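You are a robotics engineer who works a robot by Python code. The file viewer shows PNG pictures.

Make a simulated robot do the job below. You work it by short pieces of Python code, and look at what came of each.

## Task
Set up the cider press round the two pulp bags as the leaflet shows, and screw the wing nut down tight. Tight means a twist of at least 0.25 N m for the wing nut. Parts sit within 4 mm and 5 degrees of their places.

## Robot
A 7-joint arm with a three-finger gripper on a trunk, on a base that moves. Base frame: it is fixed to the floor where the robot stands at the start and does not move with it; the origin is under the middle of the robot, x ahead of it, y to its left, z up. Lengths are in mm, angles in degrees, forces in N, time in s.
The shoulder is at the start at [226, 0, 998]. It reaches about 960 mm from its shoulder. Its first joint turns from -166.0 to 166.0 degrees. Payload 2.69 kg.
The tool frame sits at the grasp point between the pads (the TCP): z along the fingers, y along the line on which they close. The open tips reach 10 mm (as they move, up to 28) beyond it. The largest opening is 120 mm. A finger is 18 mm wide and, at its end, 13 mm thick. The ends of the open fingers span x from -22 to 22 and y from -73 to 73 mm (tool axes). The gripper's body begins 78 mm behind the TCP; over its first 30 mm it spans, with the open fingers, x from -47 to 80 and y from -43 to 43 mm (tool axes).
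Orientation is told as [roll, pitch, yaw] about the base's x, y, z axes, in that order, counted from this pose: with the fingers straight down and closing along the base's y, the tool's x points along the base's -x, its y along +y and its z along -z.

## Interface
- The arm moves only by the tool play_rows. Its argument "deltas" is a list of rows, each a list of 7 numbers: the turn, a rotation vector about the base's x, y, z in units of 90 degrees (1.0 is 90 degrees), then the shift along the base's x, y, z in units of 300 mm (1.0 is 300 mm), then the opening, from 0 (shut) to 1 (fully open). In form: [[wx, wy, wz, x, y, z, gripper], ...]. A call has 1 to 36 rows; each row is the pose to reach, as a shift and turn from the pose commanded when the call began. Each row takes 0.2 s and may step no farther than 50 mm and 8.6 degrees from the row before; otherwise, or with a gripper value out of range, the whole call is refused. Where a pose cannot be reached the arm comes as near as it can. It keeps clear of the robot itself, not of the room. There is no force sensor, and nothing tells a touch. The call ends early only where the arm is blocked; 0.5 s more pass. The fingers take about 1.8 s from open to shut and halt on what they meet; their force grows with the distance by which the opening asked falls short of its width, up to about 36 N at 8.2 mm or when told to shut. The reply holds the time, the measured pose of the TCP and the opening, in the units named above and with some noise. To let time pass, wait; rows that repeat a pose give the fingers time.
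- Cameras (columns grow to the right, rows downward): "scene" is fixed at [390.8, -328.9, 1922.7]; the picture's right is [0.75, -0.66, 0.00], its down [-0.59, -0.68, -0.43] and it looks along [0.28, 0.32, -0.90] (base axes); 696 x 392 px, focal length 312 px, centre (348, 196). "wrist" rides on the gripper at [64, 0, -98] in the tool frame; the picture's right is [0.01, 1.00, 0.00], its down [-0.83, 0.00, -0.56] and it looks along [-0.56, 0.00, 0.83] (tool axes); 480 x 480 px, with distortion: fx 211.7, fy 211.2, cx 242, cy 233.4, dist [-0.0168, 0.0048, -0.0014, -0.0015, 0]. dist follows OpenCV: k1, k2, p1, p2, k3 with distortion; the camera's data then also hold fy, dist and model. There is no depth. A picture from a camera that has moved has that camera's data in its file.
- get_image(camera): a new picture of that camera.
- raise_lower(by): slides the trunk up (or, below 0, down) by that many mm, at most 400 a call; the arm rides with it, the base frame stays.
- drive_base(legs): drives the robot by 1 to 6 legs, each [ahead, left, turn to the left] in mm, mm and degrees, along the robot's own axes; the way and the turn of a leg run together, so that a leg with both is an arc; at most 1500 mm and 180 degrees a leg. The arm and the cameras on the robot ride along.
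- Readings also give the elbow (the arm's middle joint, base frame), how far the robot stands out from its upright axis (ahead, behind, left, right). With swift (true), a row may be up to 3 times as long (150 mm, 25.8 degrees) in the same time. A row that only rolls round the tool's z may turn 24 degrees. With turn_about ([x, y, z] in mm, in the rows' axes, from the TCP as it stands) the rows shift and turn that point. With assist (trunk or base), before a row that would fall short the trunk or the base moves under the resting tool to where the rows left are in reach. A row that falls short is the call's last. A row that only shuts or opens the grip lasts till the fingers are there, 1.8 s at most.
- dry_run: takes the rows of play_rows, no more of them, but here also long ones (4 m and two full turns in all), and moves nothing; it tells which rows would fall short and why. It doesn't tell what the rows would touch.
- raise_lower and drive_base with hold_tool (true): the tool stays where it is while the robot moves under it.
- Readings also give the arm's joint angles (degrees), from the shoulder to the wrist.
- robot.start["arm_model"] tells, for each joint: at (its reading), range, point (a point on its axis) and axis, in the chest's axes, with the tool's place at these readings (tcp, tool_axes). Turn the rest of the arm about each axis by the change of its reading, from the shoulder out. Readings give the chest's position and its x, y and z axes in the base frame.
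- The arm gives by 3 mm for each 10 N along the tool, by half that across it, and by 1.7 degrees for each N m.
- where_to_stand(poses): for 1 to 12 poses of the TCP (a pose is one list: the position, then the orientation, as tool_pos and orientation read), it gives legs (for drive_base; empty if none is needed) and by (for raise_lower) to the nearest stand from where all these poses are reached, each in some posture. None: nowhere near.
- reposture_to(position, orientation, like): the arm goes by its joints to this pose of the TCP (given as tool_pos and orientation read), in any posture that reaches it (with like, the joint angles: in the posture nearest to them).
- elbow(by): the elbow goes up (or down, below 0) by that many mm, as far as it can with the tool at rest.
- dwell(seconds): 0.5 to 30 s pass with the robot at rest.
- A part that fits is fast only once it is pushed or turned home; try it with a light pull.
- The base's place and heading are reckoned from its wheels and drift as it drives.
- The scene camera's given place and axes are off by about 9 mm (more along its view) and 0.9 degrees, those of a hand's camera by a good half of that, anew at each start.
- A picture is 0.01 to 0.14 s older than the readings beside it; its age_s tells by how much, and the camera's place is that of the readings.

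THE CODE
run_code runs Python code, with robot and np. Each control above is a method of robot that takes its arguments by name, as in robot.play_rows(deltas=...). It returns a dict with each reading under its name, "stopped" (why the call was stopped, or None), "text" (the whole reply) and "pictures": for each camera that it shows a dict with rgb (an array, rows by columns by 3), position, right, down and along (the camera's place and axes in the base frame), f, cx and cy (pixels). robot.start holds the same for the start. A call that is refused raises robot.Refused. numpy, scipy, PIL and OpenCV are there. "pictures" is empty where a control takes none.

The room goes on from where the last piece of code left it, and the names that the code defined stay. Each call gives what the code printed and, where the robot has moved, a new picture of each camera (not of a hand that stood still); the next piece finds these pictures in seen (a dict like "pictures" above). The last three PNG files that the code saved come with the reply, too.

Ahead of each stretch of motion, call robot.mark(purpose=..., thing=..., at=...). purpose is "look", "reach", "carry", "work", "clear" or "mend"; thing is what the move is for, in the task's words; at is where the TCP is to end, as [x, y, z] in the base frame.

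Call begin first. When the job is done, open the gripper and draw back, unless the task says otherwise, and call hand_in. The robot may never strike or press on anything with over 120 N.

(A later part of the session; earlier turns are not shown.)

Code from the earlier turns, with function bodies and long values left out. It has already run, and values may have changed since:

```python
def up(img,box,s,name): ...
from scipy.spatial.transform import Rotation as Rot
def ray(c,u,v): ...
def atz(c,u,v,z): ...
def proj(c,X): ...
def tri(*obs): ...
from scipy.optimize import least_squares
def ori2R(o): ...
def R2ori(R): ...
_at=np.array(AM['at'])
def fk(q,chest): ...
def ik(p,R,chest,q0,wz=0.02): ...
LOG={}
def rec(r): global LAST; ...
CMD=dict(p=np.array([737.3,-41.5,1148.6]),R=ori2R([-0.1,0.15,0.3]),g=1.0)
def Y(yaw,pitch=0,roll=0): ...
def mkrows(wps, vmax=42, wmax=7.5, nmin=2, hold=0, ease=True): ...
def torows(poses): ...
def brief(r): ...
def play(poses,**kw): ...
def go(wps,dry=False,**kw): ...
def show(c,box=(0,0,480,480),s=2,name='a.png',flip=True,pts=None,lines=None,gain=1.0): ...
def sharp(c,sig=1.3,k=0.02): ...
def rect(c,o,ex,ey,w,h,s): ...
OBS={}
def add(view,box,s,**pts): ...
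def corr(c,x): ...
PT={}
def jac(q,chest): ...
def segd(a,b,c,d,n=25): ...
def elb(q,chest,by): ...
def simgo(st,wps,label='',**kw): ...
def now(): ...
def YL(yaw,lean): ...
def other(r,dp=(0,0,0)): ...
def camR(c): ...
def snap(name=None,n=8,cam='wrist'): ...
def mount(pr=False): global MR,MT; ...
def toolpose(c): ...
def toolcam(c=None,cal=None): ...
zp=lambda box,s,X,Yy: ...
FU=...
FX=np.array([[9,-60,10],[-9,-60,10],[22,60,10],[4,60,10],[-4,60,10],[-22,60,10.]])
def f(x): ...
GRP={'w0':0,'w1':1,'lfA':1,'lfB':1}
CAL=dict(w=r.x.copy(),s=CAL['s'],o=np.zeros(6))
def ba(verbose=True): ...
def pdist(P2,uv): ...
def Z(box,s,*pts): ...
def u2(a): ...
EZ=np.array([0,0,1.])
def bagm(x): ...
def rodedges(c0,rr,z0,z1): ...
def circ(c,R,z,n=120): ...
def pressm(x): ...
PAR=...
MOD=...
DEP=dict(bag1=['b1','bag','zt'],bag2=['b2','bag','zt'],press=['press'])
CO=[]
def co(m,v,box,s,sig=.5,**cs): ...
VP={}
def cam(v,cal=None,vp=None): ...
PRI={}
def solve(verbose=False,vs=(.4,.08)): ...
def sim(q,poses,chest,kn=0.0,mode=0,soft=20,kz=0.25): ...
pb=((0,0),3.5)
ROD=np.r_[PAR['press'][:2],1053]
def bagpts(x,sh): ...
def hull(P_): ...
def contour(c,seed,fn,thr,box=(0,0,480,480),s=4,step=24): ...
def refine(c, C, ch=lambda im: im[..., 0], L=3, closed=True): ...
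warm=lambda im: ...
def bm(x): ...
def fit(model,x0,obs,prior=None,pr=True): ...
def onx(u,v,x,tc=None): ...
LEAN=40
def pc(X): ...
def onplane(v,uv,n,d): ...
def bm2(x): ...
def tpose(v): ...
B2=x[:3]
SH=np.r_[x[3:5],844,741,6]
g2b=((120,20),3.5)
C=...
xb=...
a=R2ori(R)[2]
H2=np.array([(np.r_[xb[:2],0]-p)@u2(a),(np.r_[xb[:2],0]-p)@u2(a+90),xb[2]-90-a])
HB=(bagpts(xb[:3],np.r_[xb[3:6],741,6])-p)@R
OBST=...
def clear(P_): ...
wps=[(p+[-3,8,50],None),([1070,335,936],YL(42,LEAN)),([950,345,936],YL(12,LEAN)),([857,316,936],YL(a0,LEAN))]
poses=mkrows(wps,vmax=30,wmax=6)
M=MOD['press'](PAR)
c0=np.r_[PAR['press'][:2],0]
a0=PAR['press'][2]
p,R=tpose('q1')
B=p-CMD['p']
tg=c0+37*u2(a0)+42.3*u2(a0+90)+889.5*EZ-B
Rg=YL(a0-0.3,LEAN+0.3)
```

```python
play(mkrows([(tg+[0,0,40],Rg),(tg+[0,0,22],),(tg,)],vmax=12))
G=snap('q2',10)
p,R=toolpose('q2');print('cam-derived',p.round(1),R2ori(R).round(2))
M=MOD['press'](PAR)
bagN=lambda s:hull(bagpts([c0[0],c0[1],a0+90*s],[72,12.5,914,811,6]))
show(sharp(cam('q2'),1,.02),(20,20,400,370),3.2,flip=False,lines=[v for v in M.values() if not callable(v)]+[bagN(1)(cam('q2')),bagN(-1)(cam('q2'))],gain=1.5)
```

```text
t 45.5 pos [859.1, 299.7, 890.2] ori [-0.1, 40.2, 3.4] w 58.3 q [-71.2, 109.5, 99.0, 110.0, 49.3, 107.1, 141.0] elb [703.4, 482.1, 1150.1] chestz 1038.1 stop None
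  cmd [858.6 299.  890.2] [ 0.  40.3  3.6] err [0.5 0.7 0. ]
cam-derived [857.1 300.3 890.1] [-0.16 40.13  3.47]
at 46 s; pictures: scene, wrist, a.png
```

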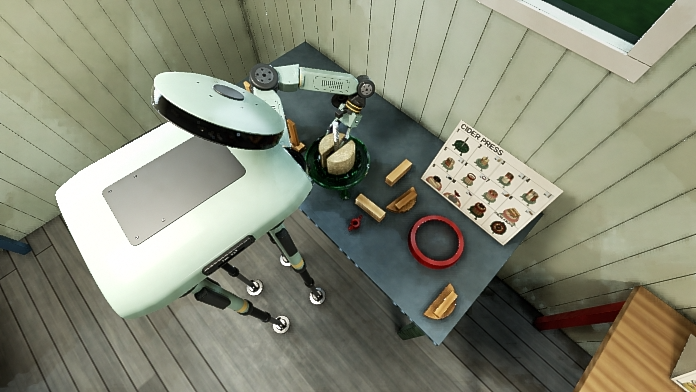

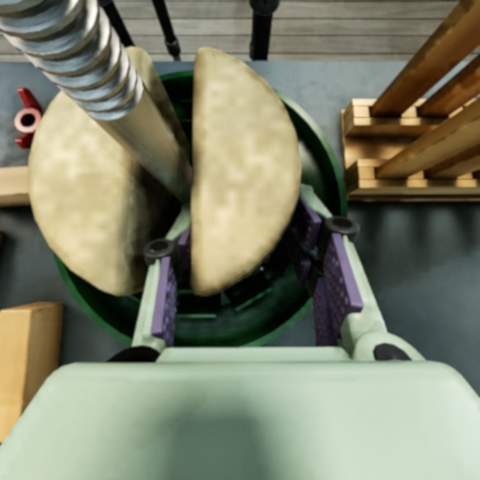

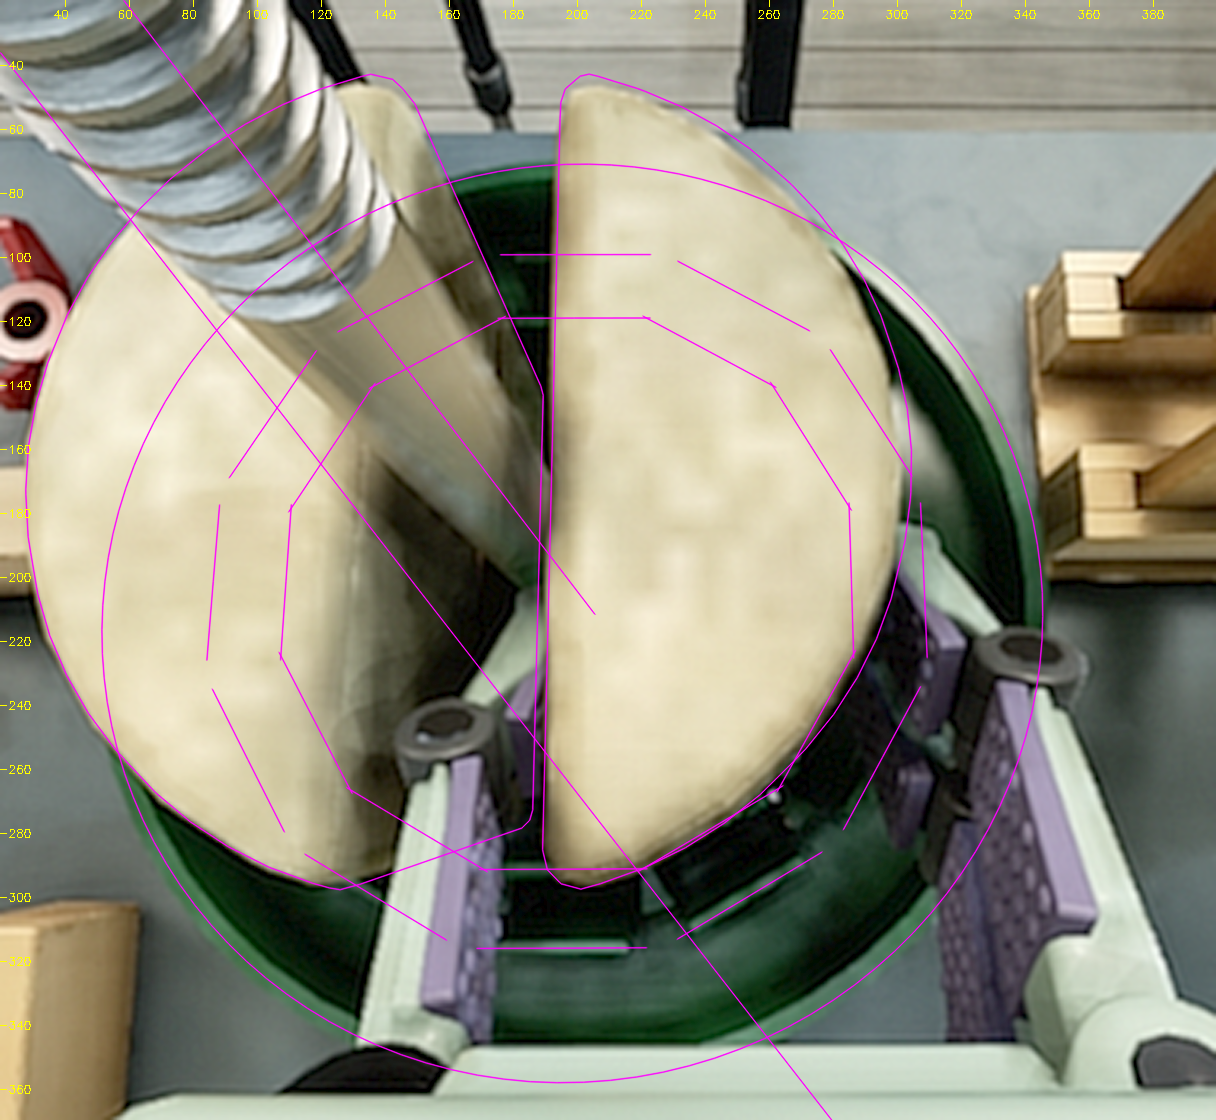

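```python
PAR['press'][8]=9.8
s0=cam('s0');rb=((220,70),12)
front=[(672,752),(560,657),(450,556),(347,463),(246,372),(145,282)];back=[(852,627),(742,530),(635,433),(527,345),(425,255),(327,168)]
for n,row in (('front',front),('back',back)):
    print(n,[atz(s0,*zp(*rb,*q),919)[:2].round(0).tolist() for q in row])
st=now()
p=CMD['p'];R=CMD['R']
st=simgo(st,[(p-60*R[:,2],),([880,400,1000],YL(50,20)),([756,470,975],YL(94,0))],'to rack')
for yaw in (94,274):
  s1=st if yaw==94 else simgo(st,[(None,YL(184,0)),(None,YL(274,0))],'turn')
  for k in range(12):
    th=a0+30*k;out=(th-90)%360;pl=c0+88*u2(th)+975*EZ
    if (yaw==94)!=(out<190): 
        if not(yaw==94 and k in(1,2)): continue
        out=th+90
    simgo(s1,[([756,470,1010],),(pl+[0,0,40],YL(out,0)),(pl,)],'k%d yaw %d'%(k,out))
```

```text
front [[678.0, 466.0], [672.0, 524.0], [668.0, 585.0], [663.0, 644.0], [658.0, 703.0], [653.0, 764.0]]
back [[755.0, 470.0], [751.0, 529.0], [748.0, 590.0], [741.0, 649.0], [737.0, 709.0], [733.0, 769.0]]
to rack 16 rows q [-126.  114.   72.  125.   60.   90.   84.] elb [ 395.  450. 1195.] minclear 99 minelbz 1166 short 0.0 margin [ 38.   6.  47.  22. 104.   5.  27.]
k1 yaw 123 9 rows q [-91. 114.  73. 124.  61.  90.  20.] elb [ 587.  494. 1195.] minclear 58 minelbz 1195 short 0.0 margin [ 38.   6.  74.  23. 103.  22.  87.]
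k2 yaw 153 11 rows q [-100.  114.   71.  127.   60.   90.   -5.] elb [ 536.  495. 1196.] minclear 59 minelbz 1196 short 0.0 margin [ 38.   6.  76.  20. 104.  21.  87.]
k3 yaw 3 15 rows q [-104.  103.   64.  132.   63.  100.  142.] elb [ 508.  515. 1132.] minclear 59 minelbz 1132 short 0.0 margin [ 38.   9.  77.  15. 101.  13.  30.]
k4 yaw 33 11 rows q [-113.  107.   61.  139.   57.   95.  114.] elb [ 455.  493. 1160.] minclear 60 minelbz 1160 short 0.0 margin [ 38.   9.  77.   8. 106.  17.  57.]
k5 yaw 63 8 rows q [-120.  113.   56.  145.   49.   89.   84.] elb [ 424.  465. 1197.] minclear 60 minelbz 1197 short 0.0 margin [ 38.   9.  77.   2. 106.  20.  84.]
k6 yaw 93 9 rows q [-92.  89.  46. 147.  51. 113.  23.] elb [ 574.  531. 1059.] minclear 60 minelbz 1059 short 14.5 margin [ 37.   7.  77.   0. 105.   2.  87.]
k7 yaw 123 10 rows q [-81.  93.  47. 147.  51. 109. -17.] elb [ 639.  520. 1079.] minclear 60 minelbz 1079 short 14.4 margin [ 37.   3.  77.   0. 105.   6.  87.]
k8 yaw 153 12 rows q [-90. 116.  56. 145.  48.  86. -36.] elb [ 591.  484. 1215.] minclear 59 minelbz 1200 short 0.0 margin [ 38.   3.  77.   2. 106.  21.  87.]
k9 yaw 183 15 rows q [-81. 115.  62. 139.  54.  88. -68.] elb [ 644.  480. 1205.] minclear 59 minelbz 1200 short 0.0 margin [ 38.   3.  77.   8. 106.  21.  87.]
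turn 25 rows q [-127.  115.   73.  125.   60.   89.  -95.] elb [ 395.  448. 1200.] minclear 162 minelbz 1197 short 0.0 margin [ 37.   9.  74.  22. 104.  26.  77.]
k0 yaw 273 10 rows q [ -84.  114.   73.  124.   61.   90. -138.] elb [ 629.  490. 1193.] minclear 58 minelbz 1193 short 0.0 margin [ 37.   7.  74.  22. 103.  21.  34.]
k1 yaw 303 9 rows q [ -91.  114.   73.  124.   61.   90. -160.] elb [ 587.  494. 1195.] minclear 58 minelbz 1195 short 0.0 margin [ 37.   6.  74.  23. 103.  22.  12.]
k2 yaw 333 11 rows q [-110.  119.   75.  123.   57.   85. -169.] elb [ 488.  472. 1223.] minclear 94 minelbz 1202 short 64.0 margin [ 37.   5.  72.  23. 106.  22.   3.]
k10 yaw 213 12 rows q [-77. 113.  67. 132.  58.  90. -94.] elb [ 666.  481. 1189.] minclear 58 minelbz 1189 short 0.0 margin [ 37.   8.  77.  15. 106.  20.  74.]
k11 yaw 243 11 rows q [ -79.  113.   71.  127.   60.   90. -116.] elb [ 656.  483. 1191.] minclear 58 minelbz 1191 short 0.0 margin [ 37.   8.  76.  20. 104.  21.  56.]
at 46 s; pictures: none, as the robot has not moved
```

```python
for j in (2,10,20,30,45,60,130,135,140,147):
    q=_at.copy();q[3]=j;P_=fk(q,[0,0,0])[2];print(j,round(np.linalg.norm(P_[5]-P_[1])),end='; ')
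print()
for n,uv,z in [('half2',(440,301),770),('ring',(437,239.5),775),('wash',(341.3,97),762)]: print(n,atz(s0,*uv,z).round(0))
for sh in [(480,215),(490,215),(490,200)]:
    S_=np.array([*sh,1038])
    print(sh,{n:round(np.linalg.norm(np.array(p)+[0,0,235]-S_)) for n,p in dict(near=(735,251,972),wash=(1097,563,775),half2=(748,-420,785),nut=(711,12,770),nutS=(823,257,1050),rack=(678,466,910),rackfar=(653,764,1000),blk=(1003,64,785)).items()})
```

```text
2 721; 10 723; 20 721; 30 714; 45 692; 60 659; 130 368; 135 341; 140 313; 147 272; 
half2 [ 742. -412.  770.]
ring [ 901. -250.  775.]
wash [1096.  559.  762.]
(480, 215) {'near': 308, 'wash': 709, 'half2': 689, 'nut': 309, 'nutS': 425, 'rack': 337, 'rackfar': 608, 'blk': 545}
(490, 215) {'near': 300, 'wash': 700, 'half2': 686, 'nut': 302, 'nutS': 417, 'rack': 331, 'rackfar': 606, 'blk': 535}
(490, 200) {'near': 302, 'wash': 708, 'half2': 672, 'nut': 292, 'nutS': 419, 'rack': 343, 'rackfar': 619, 'blk': 531}
at 46 s; pictures: none, as the robot has not moved
```

```python
robot.mark(purpose='clear',thing='second pulp bag',at=[900,302,945])
p=CMD['p'].copy();R=CMD['R']
play([(p,R,0.548)])
wps=[(p-35*R[:,2],),(p-70*R[:,2]+[0,0,8],),([880,385,990],YL(50,18),0.45),([836,424,985],YL(94,0),0.33)]
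st=simgo(now(),wps,'out',vmax=35)
go(wps,vmax=35)
snap('r0')
robot.mark(purpose='reach',thing='first stave',at=[756,470,910])
other(robot.drive_base(legs=[[-79,46,0]]),(-79.2,45.6,0))
G=snap('r1',10)
show(sharp(cam('r1'),1,.02),s=2.5,flip=False,gain=1.2)
```

```text
t 46.1 pos [858.0, 299.3, 890.6] ori [-0.2, 40.2, 3.4] w 66.0 q [-71.2, 109.4, 99.1, 110.0, 49.4, 107.0, 141.0] elb [706.8, 483.8, 1150.1] chestz 1038.0 stop None
  cmd [858.6 299.  890.2] [ 0.  40.3  3.6] err [-0.6  0.3  0.4]
out 17 rows q [-111.  115.   73.  121.   60.   90.   72.] elb [ 480.  483. 1200.] minclear 96 minelbz 1165 short 0.0 margin [ 53.   6.  47.  26. 104.   4.  26.]
t 49.9 pos [834.4, 424.8, 985.5] ori [0.0, -0.1, 94.0] w 39.9 q [-109.3, 111.7, 71.1, 120.9, 62.0, 93.9, 70.1] elb [483.3, 492.6, 1177.9] chestz 1035.4 stop None
  cmd [836. 424. 985.] [ 0.  0. 94.] err [-1.6  0.8  0.5]
t 51.3 pos [756.2, 472.0, 983.9] ori [0.1, 0.0, 93.9] w 39.9 q [-109.2, 111.7, 71.2, 120.9, 61.9, 93.9, 70.2] elb [404.4, 537.2, 1179.8] chestz 1034.0 stop None
  err [-0.6  2.4 -1.1] [259.3, 213.8, 0.4] [382.5, 214.7, 1034.0]
at 51 s; pictures: scene, wrist, a.png
```

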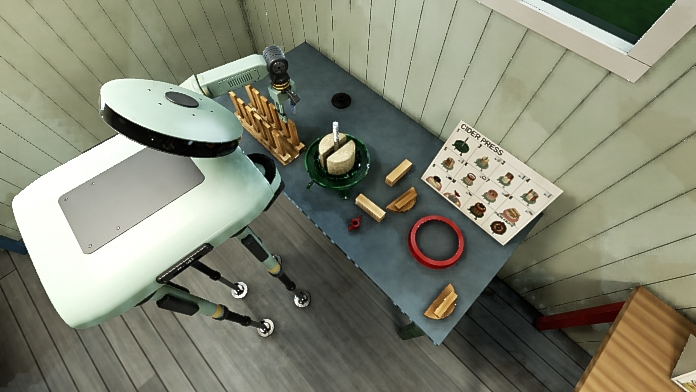

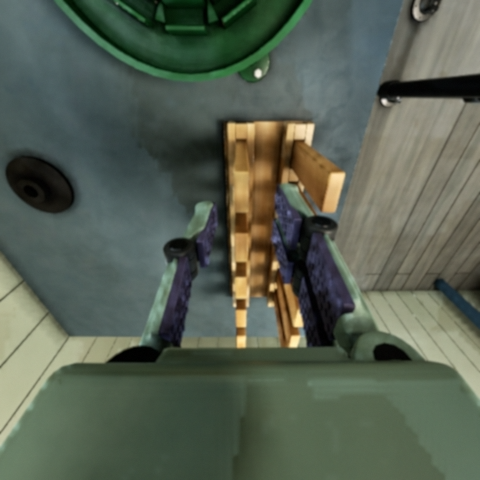

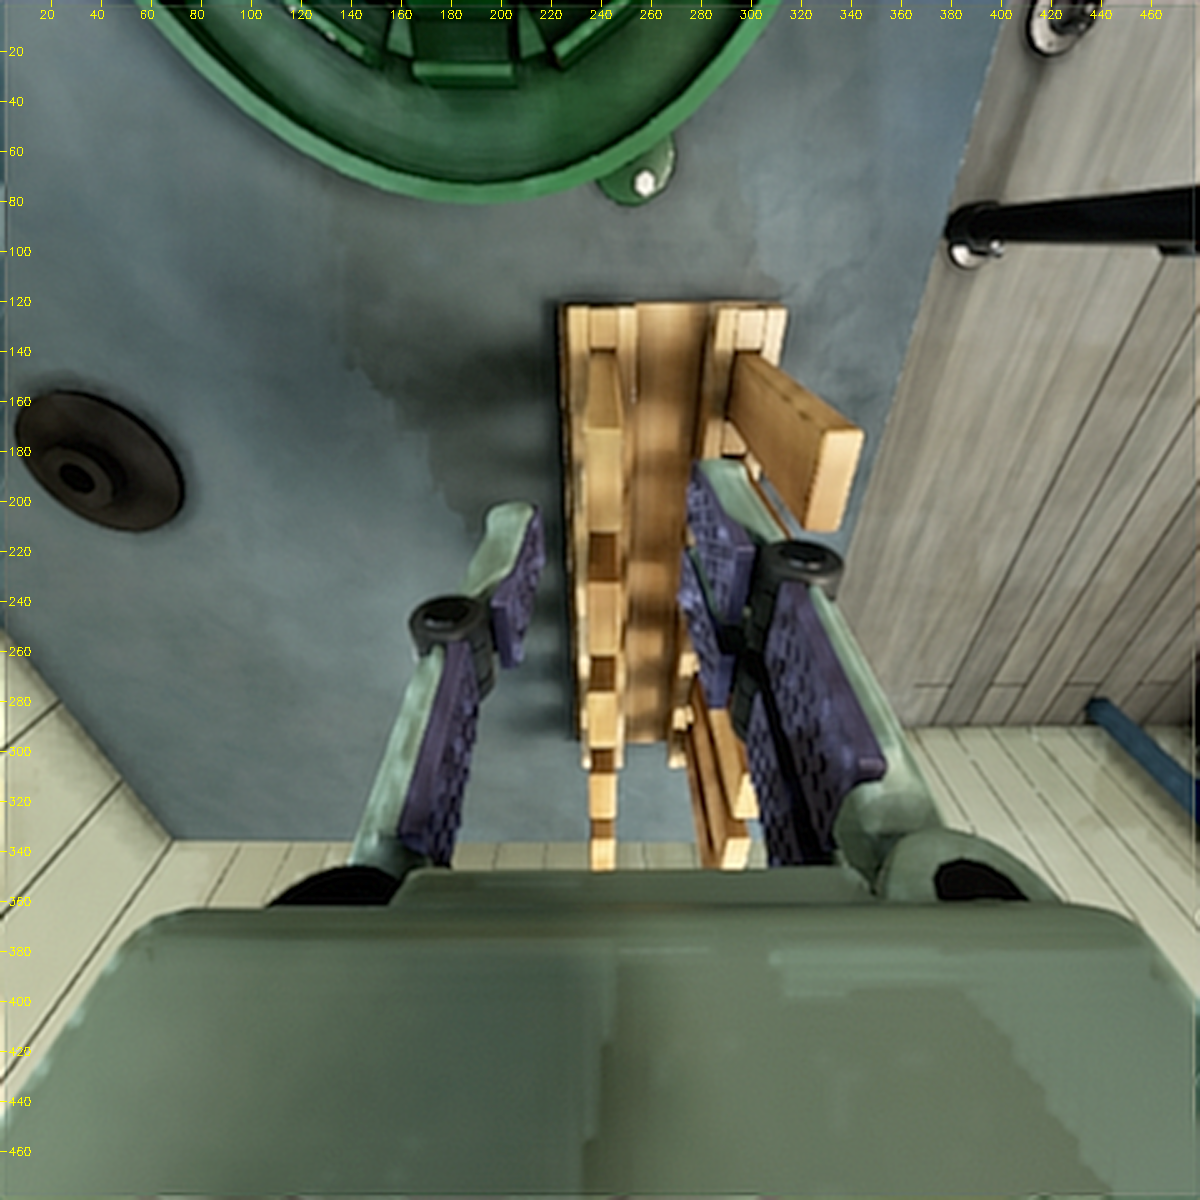

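```python
show(sharp(cam('r1'),1,.02),(210,110,360,360),5,'a.png',flip=False,gain=1)
show(sharp(cam('r0'),1,.02),(0,0,480,360),3,'b.png',flip=False,gain=1.3)
show(sharp(cam('r1'),1,.02),(50,0,320,90),5,'c.png',flip=False,gain=1.5)
```

```text
at 51 s; pictures: a.png, b.png, c.png
```

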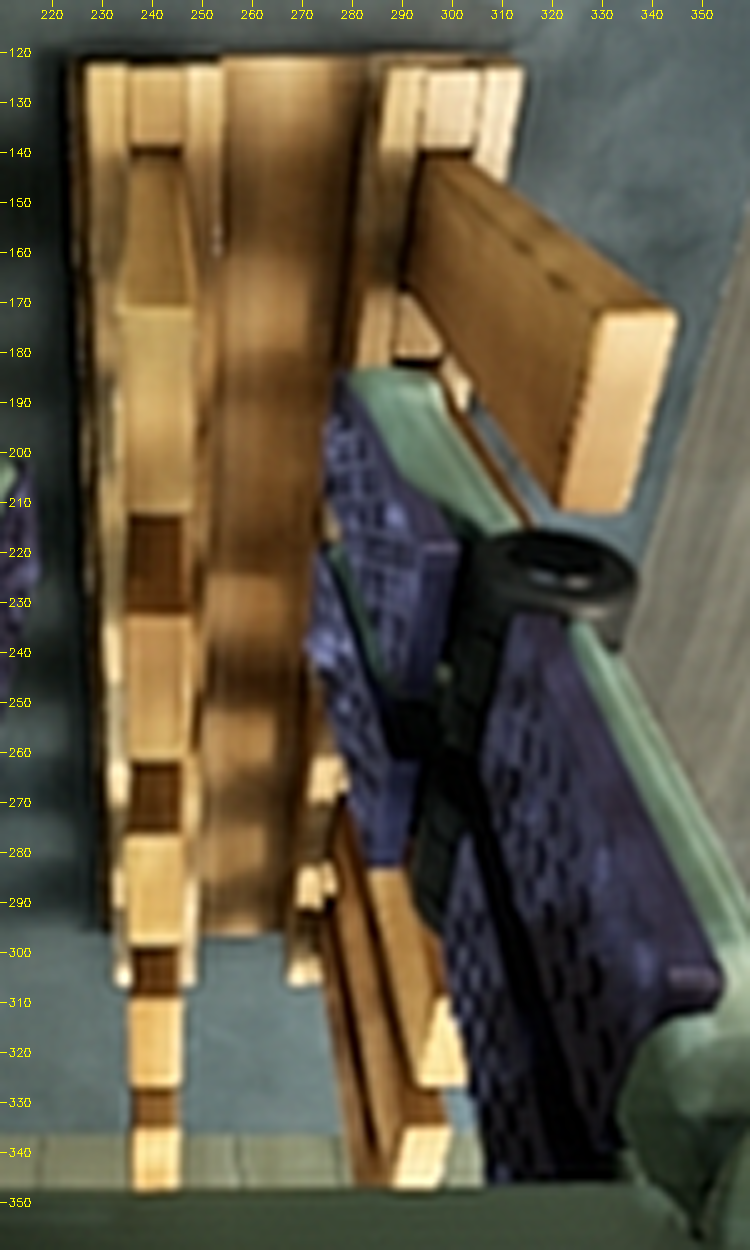

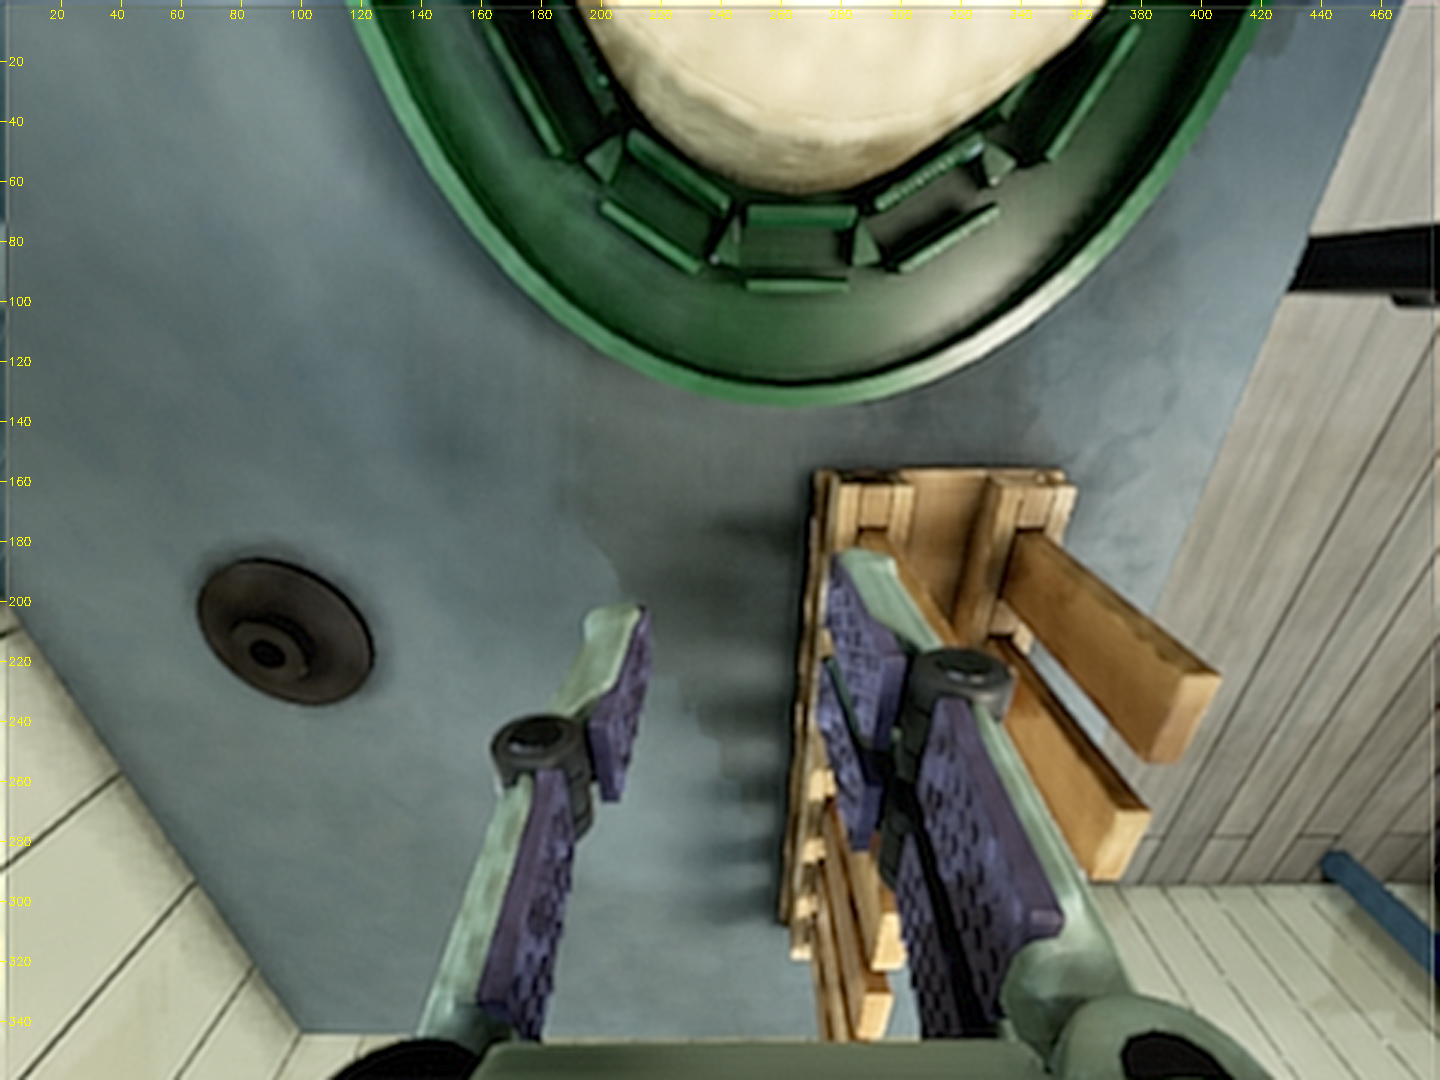

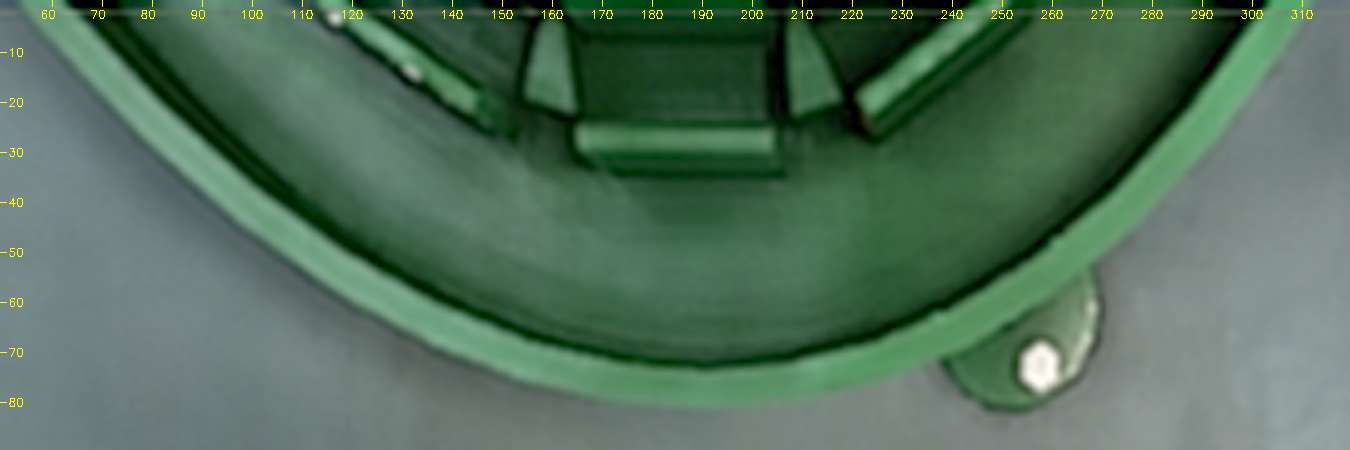

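```python
for v,c in LOG.items():
    if 'dist' in c and v not in GRP and v!='r1': GRP[v]=2
CAL['o']=np.r_[CAL['o'][:6],0,0,0]
def _cam0(v,cal=None):
    cal=cal or CAL
    c=LOG[v] if isinstance(v,str) else v
    if 'dist' not in c: return corr(c,cal['s'])
    d=corr(c,cal['w'])
    if isinstance(v,str) and v in GRP:
        o=cal['o'].reshape(-1,3)[GRP[v]:].sum(0);Rz=Rot.from_euler('z',o[2],degrees=True).as_matrix();c0=np.array([300,170,0])
        d['position']=Rz@(d['position']-c0)+c0+[o[0],o[1],0]
        for k in('right','down','along'): d[k]=Rz@d[k]
    return d
import inspect
OSIG=[4,4,.4,1.5,1.5,.2,3,3,.3]
def solve(verbose=False,vs=(.6,.1),quiet=False):
    names=[n for n in OBS if len(OBS[n])>1]
    views=sorted({v for n in names for v in OBS[n]}|{c[1] for c in CO})
    V=dict(w=CAL['w'],s=CAL['s'],o=CAL['o']);V.update(PAR)
    for n in names: V['pt_'+n]=PT[n] if n in PT else tri(*[(cam(v),*uv) for v,uv in OBS[n].items()])[0]
    for v in views:
        if 'dist' in LOG[v]: V['vp_'+v]=VP.get(v,np.zeros(6))
    sl={};i=0
    for k in V: sl[k]=slice(i,i+len(V[k]));i+=len(V[k])
    def cdep(v): return (['w','vp_'+v]+(['o'] if v in GRP else [])) if 'dist' in LOG[v] else ['s']
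    def getcam(v,p): return cam(v,p,{v:p['vp_'+v]} if 'vp_'+v in p else {})
    blocks=[]
    for v in views:
        ns=[n for n in names if v in OBS[n]]
        if ns: blocks.append(('pts '+v,cdep(v)+['pt_'+n for n in ns],lambda p,v=v,ns=ns:(proj(getcam(v,p),[p['pt_'+n] for n in ns])-[OBS[n][v] for n in ns]).ravel()/.4))
        for m in MOD:
            cs=[c for c in CO if c[0]==m and c[1]==v]
            if cs:
                def g(p,m=m,v=v,cs=cs):
                    M=MOD[m](p);c=getcam(v,p);o=[]
                    for _,_,n,uv,sig in cs:
                        Pm=np.atleast_2d(M[n](c) if callable(M[n]) else M[n]);P2=proj(c,Pm)
                        o.append(((P2-uv).ravel() if len(Pm)==1 else pdist(P2,uv))/sig)
                    return np.concatenate(o)
                blocks.append((m+' '+v,cdep(v)+DEP[m],g))
        if 'vp_'+v in V: blocks.append(('vp '+v,['vp_'+v],lambda p,v=v:p['vp_'+v]/np.repeat(vs,3)))
    blocks.append(('fing',['w'],lambda p:(proj(toolcam(cal=p),FX)-FU).ravel()/.6))
    blocks.append(('pri',['w','s','o'],lambda p:np.r_[p['w']/[5,5,5,.4,.4,.4],p['s']/[7,7,9,.7,.7,.7],p['o']/OSIG]))
    blocks.append(('table',['zt','pt_cFR','pt_cBL','pt_rod','press'],lambda p:np.r_[(p['pt_cFR'][2]-p['zt'])/2,(p['pt_cBL'][2]-p['zt'])/2,p['pt_rod'][:2]-p['press'][:2]]))
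    for k,(d,g) in PRI.items(): blocks.append((k,d,g))
    x0=np.concatenate([np.array(V[k],float) for k in V])
    un=lambda x:{k:x[sl[k]] for k in V}
    def res(x): p=un(x0+x);return [b[2](p) for b in blocks]
    def jacf(x):
        p=un(x0+x);rs=res(x);J=np.zeros((sum(map(len,rs)),len(x)));i=0
        for b,r0 in zip(blocks,rs):
            for k in set(b[1]):
                for j in range(len(p[k])):
                    p[k][j]+=1e-3;J[i:i+len(r0),sl[k].start+j]=(b[2](p)-r0)/1e-3;p[k][j]-=1e-3
            i+=len(r0)
        return J
    r=least_squares(lambda x:np.concatenate(res(x)),x0*0,jacf,loss='soft_l1',f_scale=2,max_nfev=14,ftol=1e-5)
    p=un(x0+r.x);sd=un(np.sqrt(np.abs(np.diag(np.linalg.pinv(r.jac.T@r.jac)))))
    for k in('w','s','o'): CAL[k]=p[k]
    for k in PAR: PAR[k]=p[k]
    for n in names: PT[n]=p['pt_'+n]
    for v in views:
        if 'vp_'+v in p: VP[v]=p['vp_'+v]
    for k in ['w','o']+[k for k in PAR if k not in('bag','b1','b2')]: print(k,p[k].round(2),'sd',sd[k].round(1))
    print({b[0]:round(float(np.sqrt((e**2).mean())),1) for b,e in zip(blocks,res(r.x)) if np.sqrt((e**2).mean())>1.3})
    if verbose: print({n:PT[n].round(1).tolist() for n in names})
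def stave_c(x,r_,i): return np.array([x[0],x[1],x[7]])+i*x[3]*u2(x[2])+r_*x[4]*u2(x[2]+90)
def rackm(x):
    M={}
    for r_ in(0,1):
        for i in range(6):
            for e,se in(('n',-1),('f',1)):
                for s,ss in(('b',-1),('a',1)): M['s%d%d%s%s'%(r_,i,e,s)]=stave_c(x,r_,i)+se*x[5]/2*u2(x[2])+ss*x[6]/2*u2(x[2]+90)
    return M
PAR['rack']=np.array([756,470,93.9,60,78,35,12.5,919.]);MOD['rack']=lambda p:rackm(p['rack']);DEP['rack']=['rack']
def cp(m,v,box,s,sig=.5,**k): co(m,v,box,s,sig,**{n:[p] for n,p in k.items()})
cp('rack','r1',(210,110),5,s00nb=(121,306),s00na=(193,306),s00fb=(126,513),s00fa=(189,513),s01nb=(126,616),s01na=(187,616),s01fb=(128,761),s01fa=(183,761),s02nb=(128,833),s02na=(183,833),s02fb=(130,944),s02fa=(180,944),s03nb=(129,997),s03na=(182,997),s03fb=(131,1086),s03fa=(178,1086),s04nb=(133,1128),s04na=(179,1128),s10nb=(598,311),s10na=(677,312),s10fb=(558,512),s10fa=(629,514),s13fb=(418,1086),s13fa=(468,1086),s14nb=(403,1127),s14na=(450,1127))
cp('rack','r0',(0,0),3,s10nb=(1183,673),s10na=(1222,675),s10fb=(1146,762),s10fa=(1180,763),s11nb=(1119,811),s11na=(1150,811),s11fb=(1090,880),s11fa=(1119,880))
cp('rack','p4',(0,90),7,.8,s00nb=(385,937),s00na=(421,961),s00fb=(177,938),s10nb=(672,1045),s10na=(697,1066),s10fb=(508,1044))
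add('r1',(210,110),5,rkB=(86,63),rkF=(524,67));add('r0',(0,0),3,rkB=(835,484),rkF=(1077,487),wash=(267,655),cBL=(303,1033));add('q1',(60,20),3.5,rkF=(930,351),rkB=(940,622));add('r1',(0,0),2.5,wash=(77,478),cBL=(173,841))
co('press','r0',(0,0),3,.8,o3=[(750,286),(845,285)],i3=[(750,209),(853,209)],o2=[(604,206),(695,268)],o4=[(903,268),(995,210)])
co('press','r0',(0,0),3,rim=[(362,20),(420,150),(520,290),(640,368),(790,395),(930,370),(1080,275),(1180,150),(1243,30)])
co('press','r1',(50,0),5,.8,rim=[(70,30),(200,165),(350,285),(520,360),(700,386),(880,362),(1050,270),(1200,135),(1290,20)],o3=[(580,138),(775,138)],o2=[(345,22),(475,103)],o4=[(865,103),(1000,10)])
solve(True)
```

```text
w [-3.18 -2.82 -8.    0.28  0.18  0.2 ] sd [0.3 0.2 0.3 0.1 0.1 0.1]
o [ 5.92  6.12  0.13  0.17  3.18  0.01 -1.22  1.53 -0.15] sd [1.9 2.3 0.2 1.  1.5 0.1 1.1 1.3 0.1]
press [822.23 257.08   3.6  134.06 826.62  97.74  77.64 833.49   9.8 ] sd [0.9 0.8 0.2 0.3 0.5 0.2 0.2 0.5 0.1]
zt [736.24] sd [1.8]
rack [757.67 472.26  93.83  59.58  79.66  37.41  12.36 916.34] sd [0.7 0.8 0.1 0.4 0.5 0.3 0.2 0.7]
{'press p1': 1.4, 'press p2': 1.6, 'press p3': 1.4, 'press p4': 2.2, 'press q1': 1.6, 'vp q1': 1.4, 'press r0': 2.3, 'vp r0': 1.6, 'bag2 w1': 1.3, 'table': 1.3}
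{'b1FL': [1065.7, 86.4, 787.5], 'b1FR': [1068.0, 50.3, 786.2], 'b1NR': [937.0, 43.2, 783.7], 'b1NL': [935.2, 78.1, 784.5], 'b2FL': [806.2, 90.6, 784.1], 'b2FR': [823.5, -40.2, 785.4], 'b2NR': [789.4, -45.1, 782.3], 'b2NL': [773.0, 85.0, 783.9], 'nut': [707.9, 13.0, 761.7], 'g2L': [1225.6, 214.3, 841.6], 'g2R': [1230.0, 79.4, 841.1], 'g1R': [1115.0, 227.4, 847.6], 'h1NL': [876.1, -36.7, 777.7], 'h1NR': [875.2, -61.3, 778.1], 'h1FR': [975.7, -65.1, 784.8], 'h1FL': [987.6, -39.6, 768.2], 'p1N': [855.1, -13.7, 746.6], 'p1F': [1008.3, -19.3, 753.1], 'lBL': [1067.8, -9.7, 739.7], 'lTL': [1219.9, -3.5, 1004.0], 'lTR': [1241.3, -423.2, 1004.4], 'lBR': [1093.9, -434.4, 739.6], 'cFR': [635.7, -503.4, 733.0], 'rod': [822.3, 257.6, 1051.9], 'cBL': [1234.1, 1038.8, 732.0], 'wash': [1094.9, 556.2, 763.9], 'bolt': [962.9, 269.7, 743.4], 'rkB': [779.1, 433.1, 773.7], 'rkF': [663.1, 425.6, 774.9]}
at 51 s; pictures: none, as the robot has not moved
```

```python
c0=np.r_[PAR['press'][:2],0];a0=PAR['press'][2];RK=PAR['rack'].copy()
p,R=tpose('r1');BIAS=p-CMD['p'];print(BIAS,R2ori(R))
BIAS=np.array([-1.,2.,-.8])
def slot(k,r=87.7): return c0+r*u2(a0+30*k)
def grasp_pt(r_,i): return stave_c(RK,r_,i)-4*u2(RK[2])-[0,0,10]
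g=grasp_pt(0,0)-BIAS;Rp=YL(RK[2],0)
robot.mark(purpose='reach',thing='first stave',at=g.round().tolist())
poses=mkrows([(g+[0,0,45],Rp,0.3),(g,None,0.22)],vmax=30)
play(poses+[(g,Rp,0.0)])
snap('t0')
show(sharp(cam('t0'),1,.02),(190,90,310,290),6,flip=False)
```

```text
[-1.72342164  1.60348731 -0.10170499] [6.63899404e-02 7.19425548e-02 9.39736247e+01]
t 53.3 pos [757.4, 467.6, 903.8] ori [0.1, -0.1, 93.9] w 14.1 q [-108.1, 106.9, 80.4, 126.4, 70.7, 87.5, 67.2] elb [404.8, 550.9, 1143.3] chestz 1034.0 stop None
  cmd [758.9 466.3 907.1] [ 0.   0.  93.8] err [-1.5  1.3 -3.3]
at 53 s; pictures: scene, wrist, a.png
```

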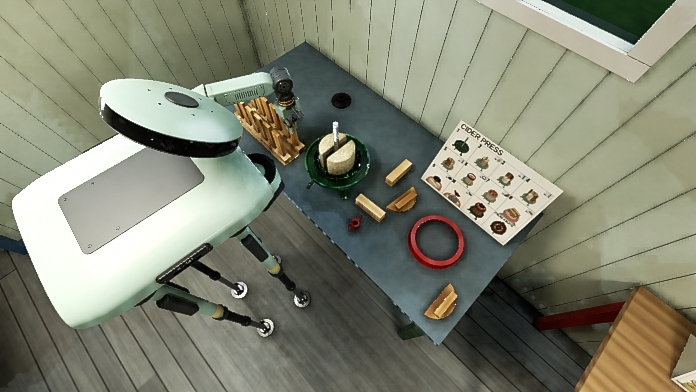

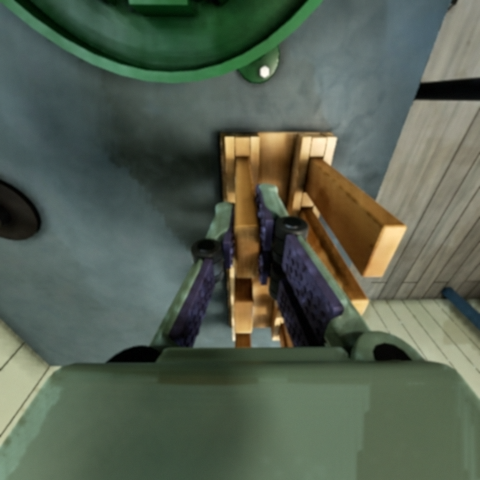

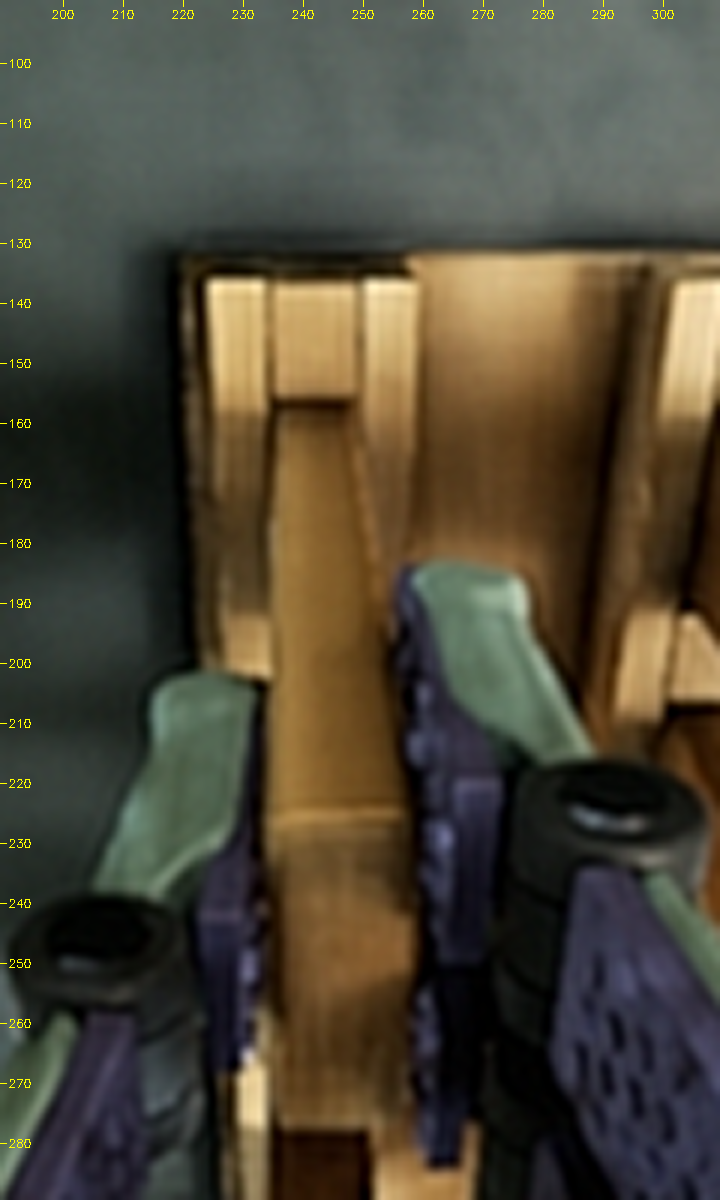

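```python
robot.mark(purpose='carry',thing='first stave',at=(slot(2)+972*EZ).round().tolist())
p=CMD['p'].copy()
go([(p+[0,0,60],)],vmax=25)
snap('t1')
show(sharp(cam('t1'),1,.02),(190,110,310,290),7,flip=False)
print(toolpose('t0')[0]-LOG['t0']['cp'],toolpose('t1')[0]-LOG['t1']['cp'])
```

```text
t 54.5 pos [759.3, 468.0, 965.9] ori [0.1, -0.1, 93.9] w 14.1 q [-108.4, 110.3, 73.0, 122.2, 63.8, 92.8, 68.9] elb [405.1, 542.9, 1169.9] chestz 1033.9 stop None
  cmd [758.9 466.3 967.1] [ 0.   0.  93.8] err [ 0.4  1.7 -1.2]
[-1.47658114  2.24843411 -0.61442458] [-0.67840942  2.51563892 -0.50009818]
at 54 s; pictures: scene, wrist, a.png
```

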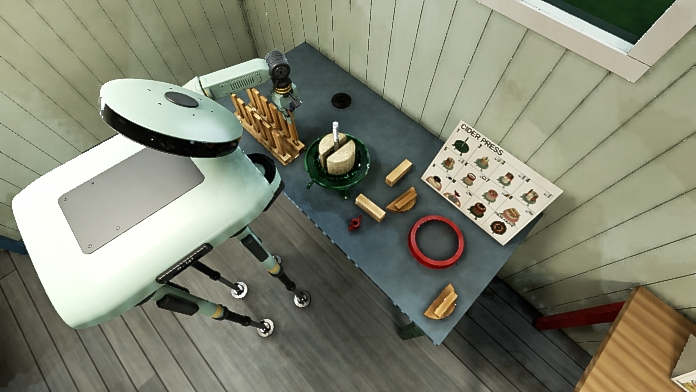

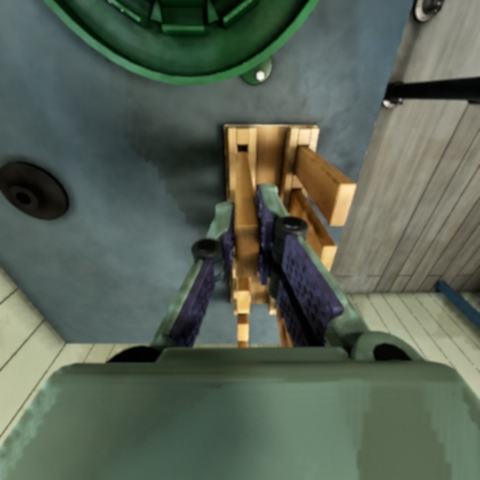

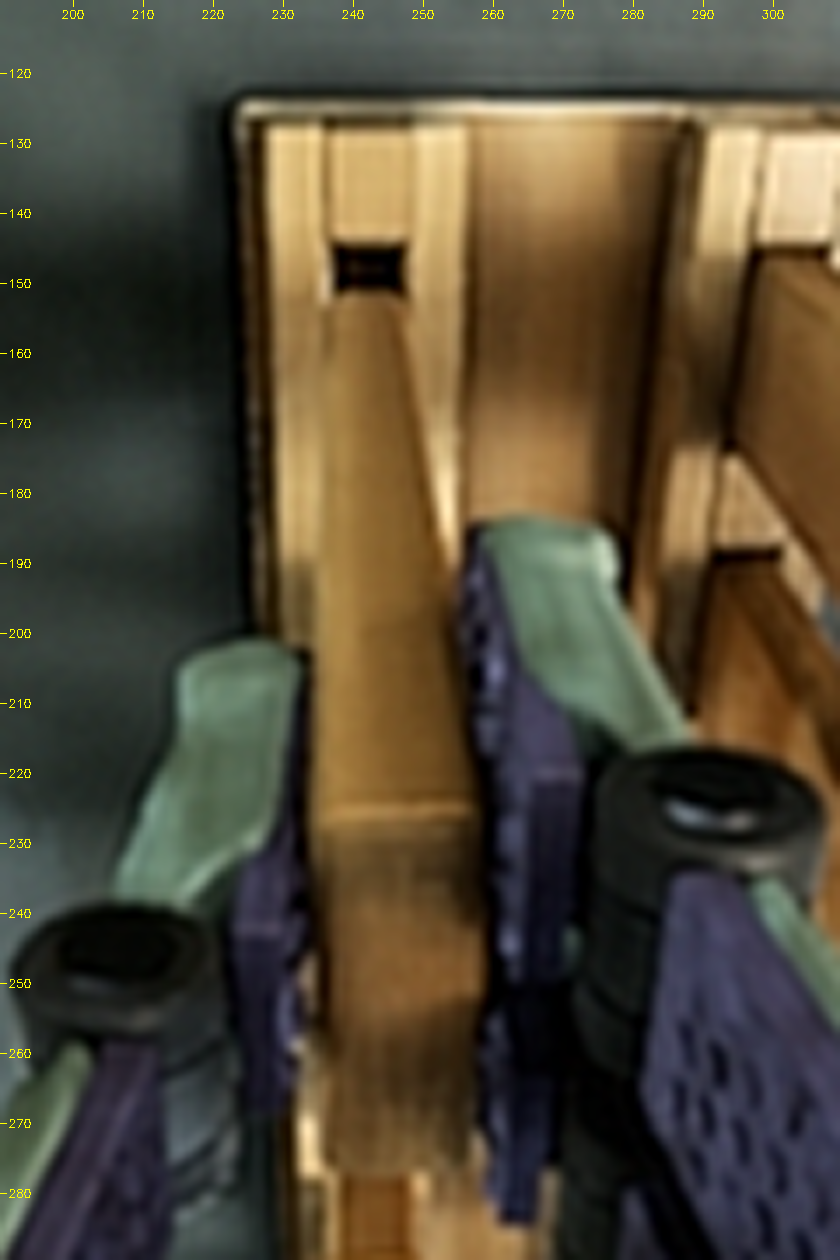

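```python
def onz(u,v,z):
    o,d=ray(toolcam(),u,v);return (o+d*(z-o[2])/d[2])
print('top',[ (z,onz(245.7,225.3,z).round(1),onz(247,277.3,z).round(1)) for z in(-9,-10,-11)])
print('bottom',[(z,onz(237.5,151.3,z).round(1),onz(246.8,151.3,z).round(1)) for z in(150,160,170)])
def yawk(k,inside): return a0+30*k+(90 if inside else -90)
def over(k,inside,z,off=(-4,0)):
    R=YL(yawk(k,inside),0);return slot(k)+z*EZ-R@np.array([off[0],off[1],0])-BIAS,R
h,R=over(2,True,1003)
wps=[([785,435,1012],YL(110,0)),(h+[0,0,8]+12*u2(a0+60),YL(yawk(2,True)-3,0)),(h,R)]
st=simgo(now(),wps,'carry')
go(wps,vmax=35)
snap('k2',10)
def slotlines(k):
    u=u2(a0+30*k);t=u2(a0+30*k+90);zs=PAR['press'][7];L=[]
    for r_ in(76.1,79.2,96.2,99.3): L.append(np.array([c0+r_*u+s*17.7*t+zs*EZ for s in(-1,1)]))
    return L
def showslot(v,ks,name='a.png',box=(170,90,320,210),s=8,gain=1.8,extra=[]):
    show(sharp(cam(v),1,.02),box,s,name,flip=False,lines=sum([slotlines(k) for k in ks],[])+extra,gain=gain)
showslot('k2',[1,2,3]);showslot('k2',[],'b.png')
```

```text
top [(-9, array([13.1, -0.2, -9. ]), array([-24.9,   1.1,  -9. ])), (-10, array([ 13.7,  -0.2, -10. ]), array([-23.9,   1.1, -10. ])), (-11, array([ 14.3,  -0.2, -11. ]), array([-22.9,   1. , -11. ]))]
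bottom [(150, array([ 15.6,  -6.6, 150. ]), array([ 15.7,   4. , 150. ])), (160, array([ 13.5,  -6.8, 160. ]), array([ 13.5,   4.3, 160. ])), (170, array([ 11.3,  -6.9, 170. ]), array([ 11.3,   4.6, 170. ]))]
carry 9 rows q [-81. 116.  73. 114.  60.  94. -11.] elb [ 564.  527. 1198.] minclear 80 minelbz 1181 short 0.0 margin [ 56.   7.  74.  26. 103.  21. 108.]
t 56.9 pos [863.4, 334.2, 1002.6] ori [0.0, -0.1, 153.6] w 14.1 q [-79.9, 111.8, 71.1, 114.3, 62.2, 97.1, -13.0] elb [569.5, 536.0, 1178.8] chestz 1033.2 stop None
  cmd [ 865.8  331.9 1003.8] [  0.    0.  153.6] err [-2.4  2.3 -1.2]
at 57 s; pictures: scene, wrist, a.png, b.png
```

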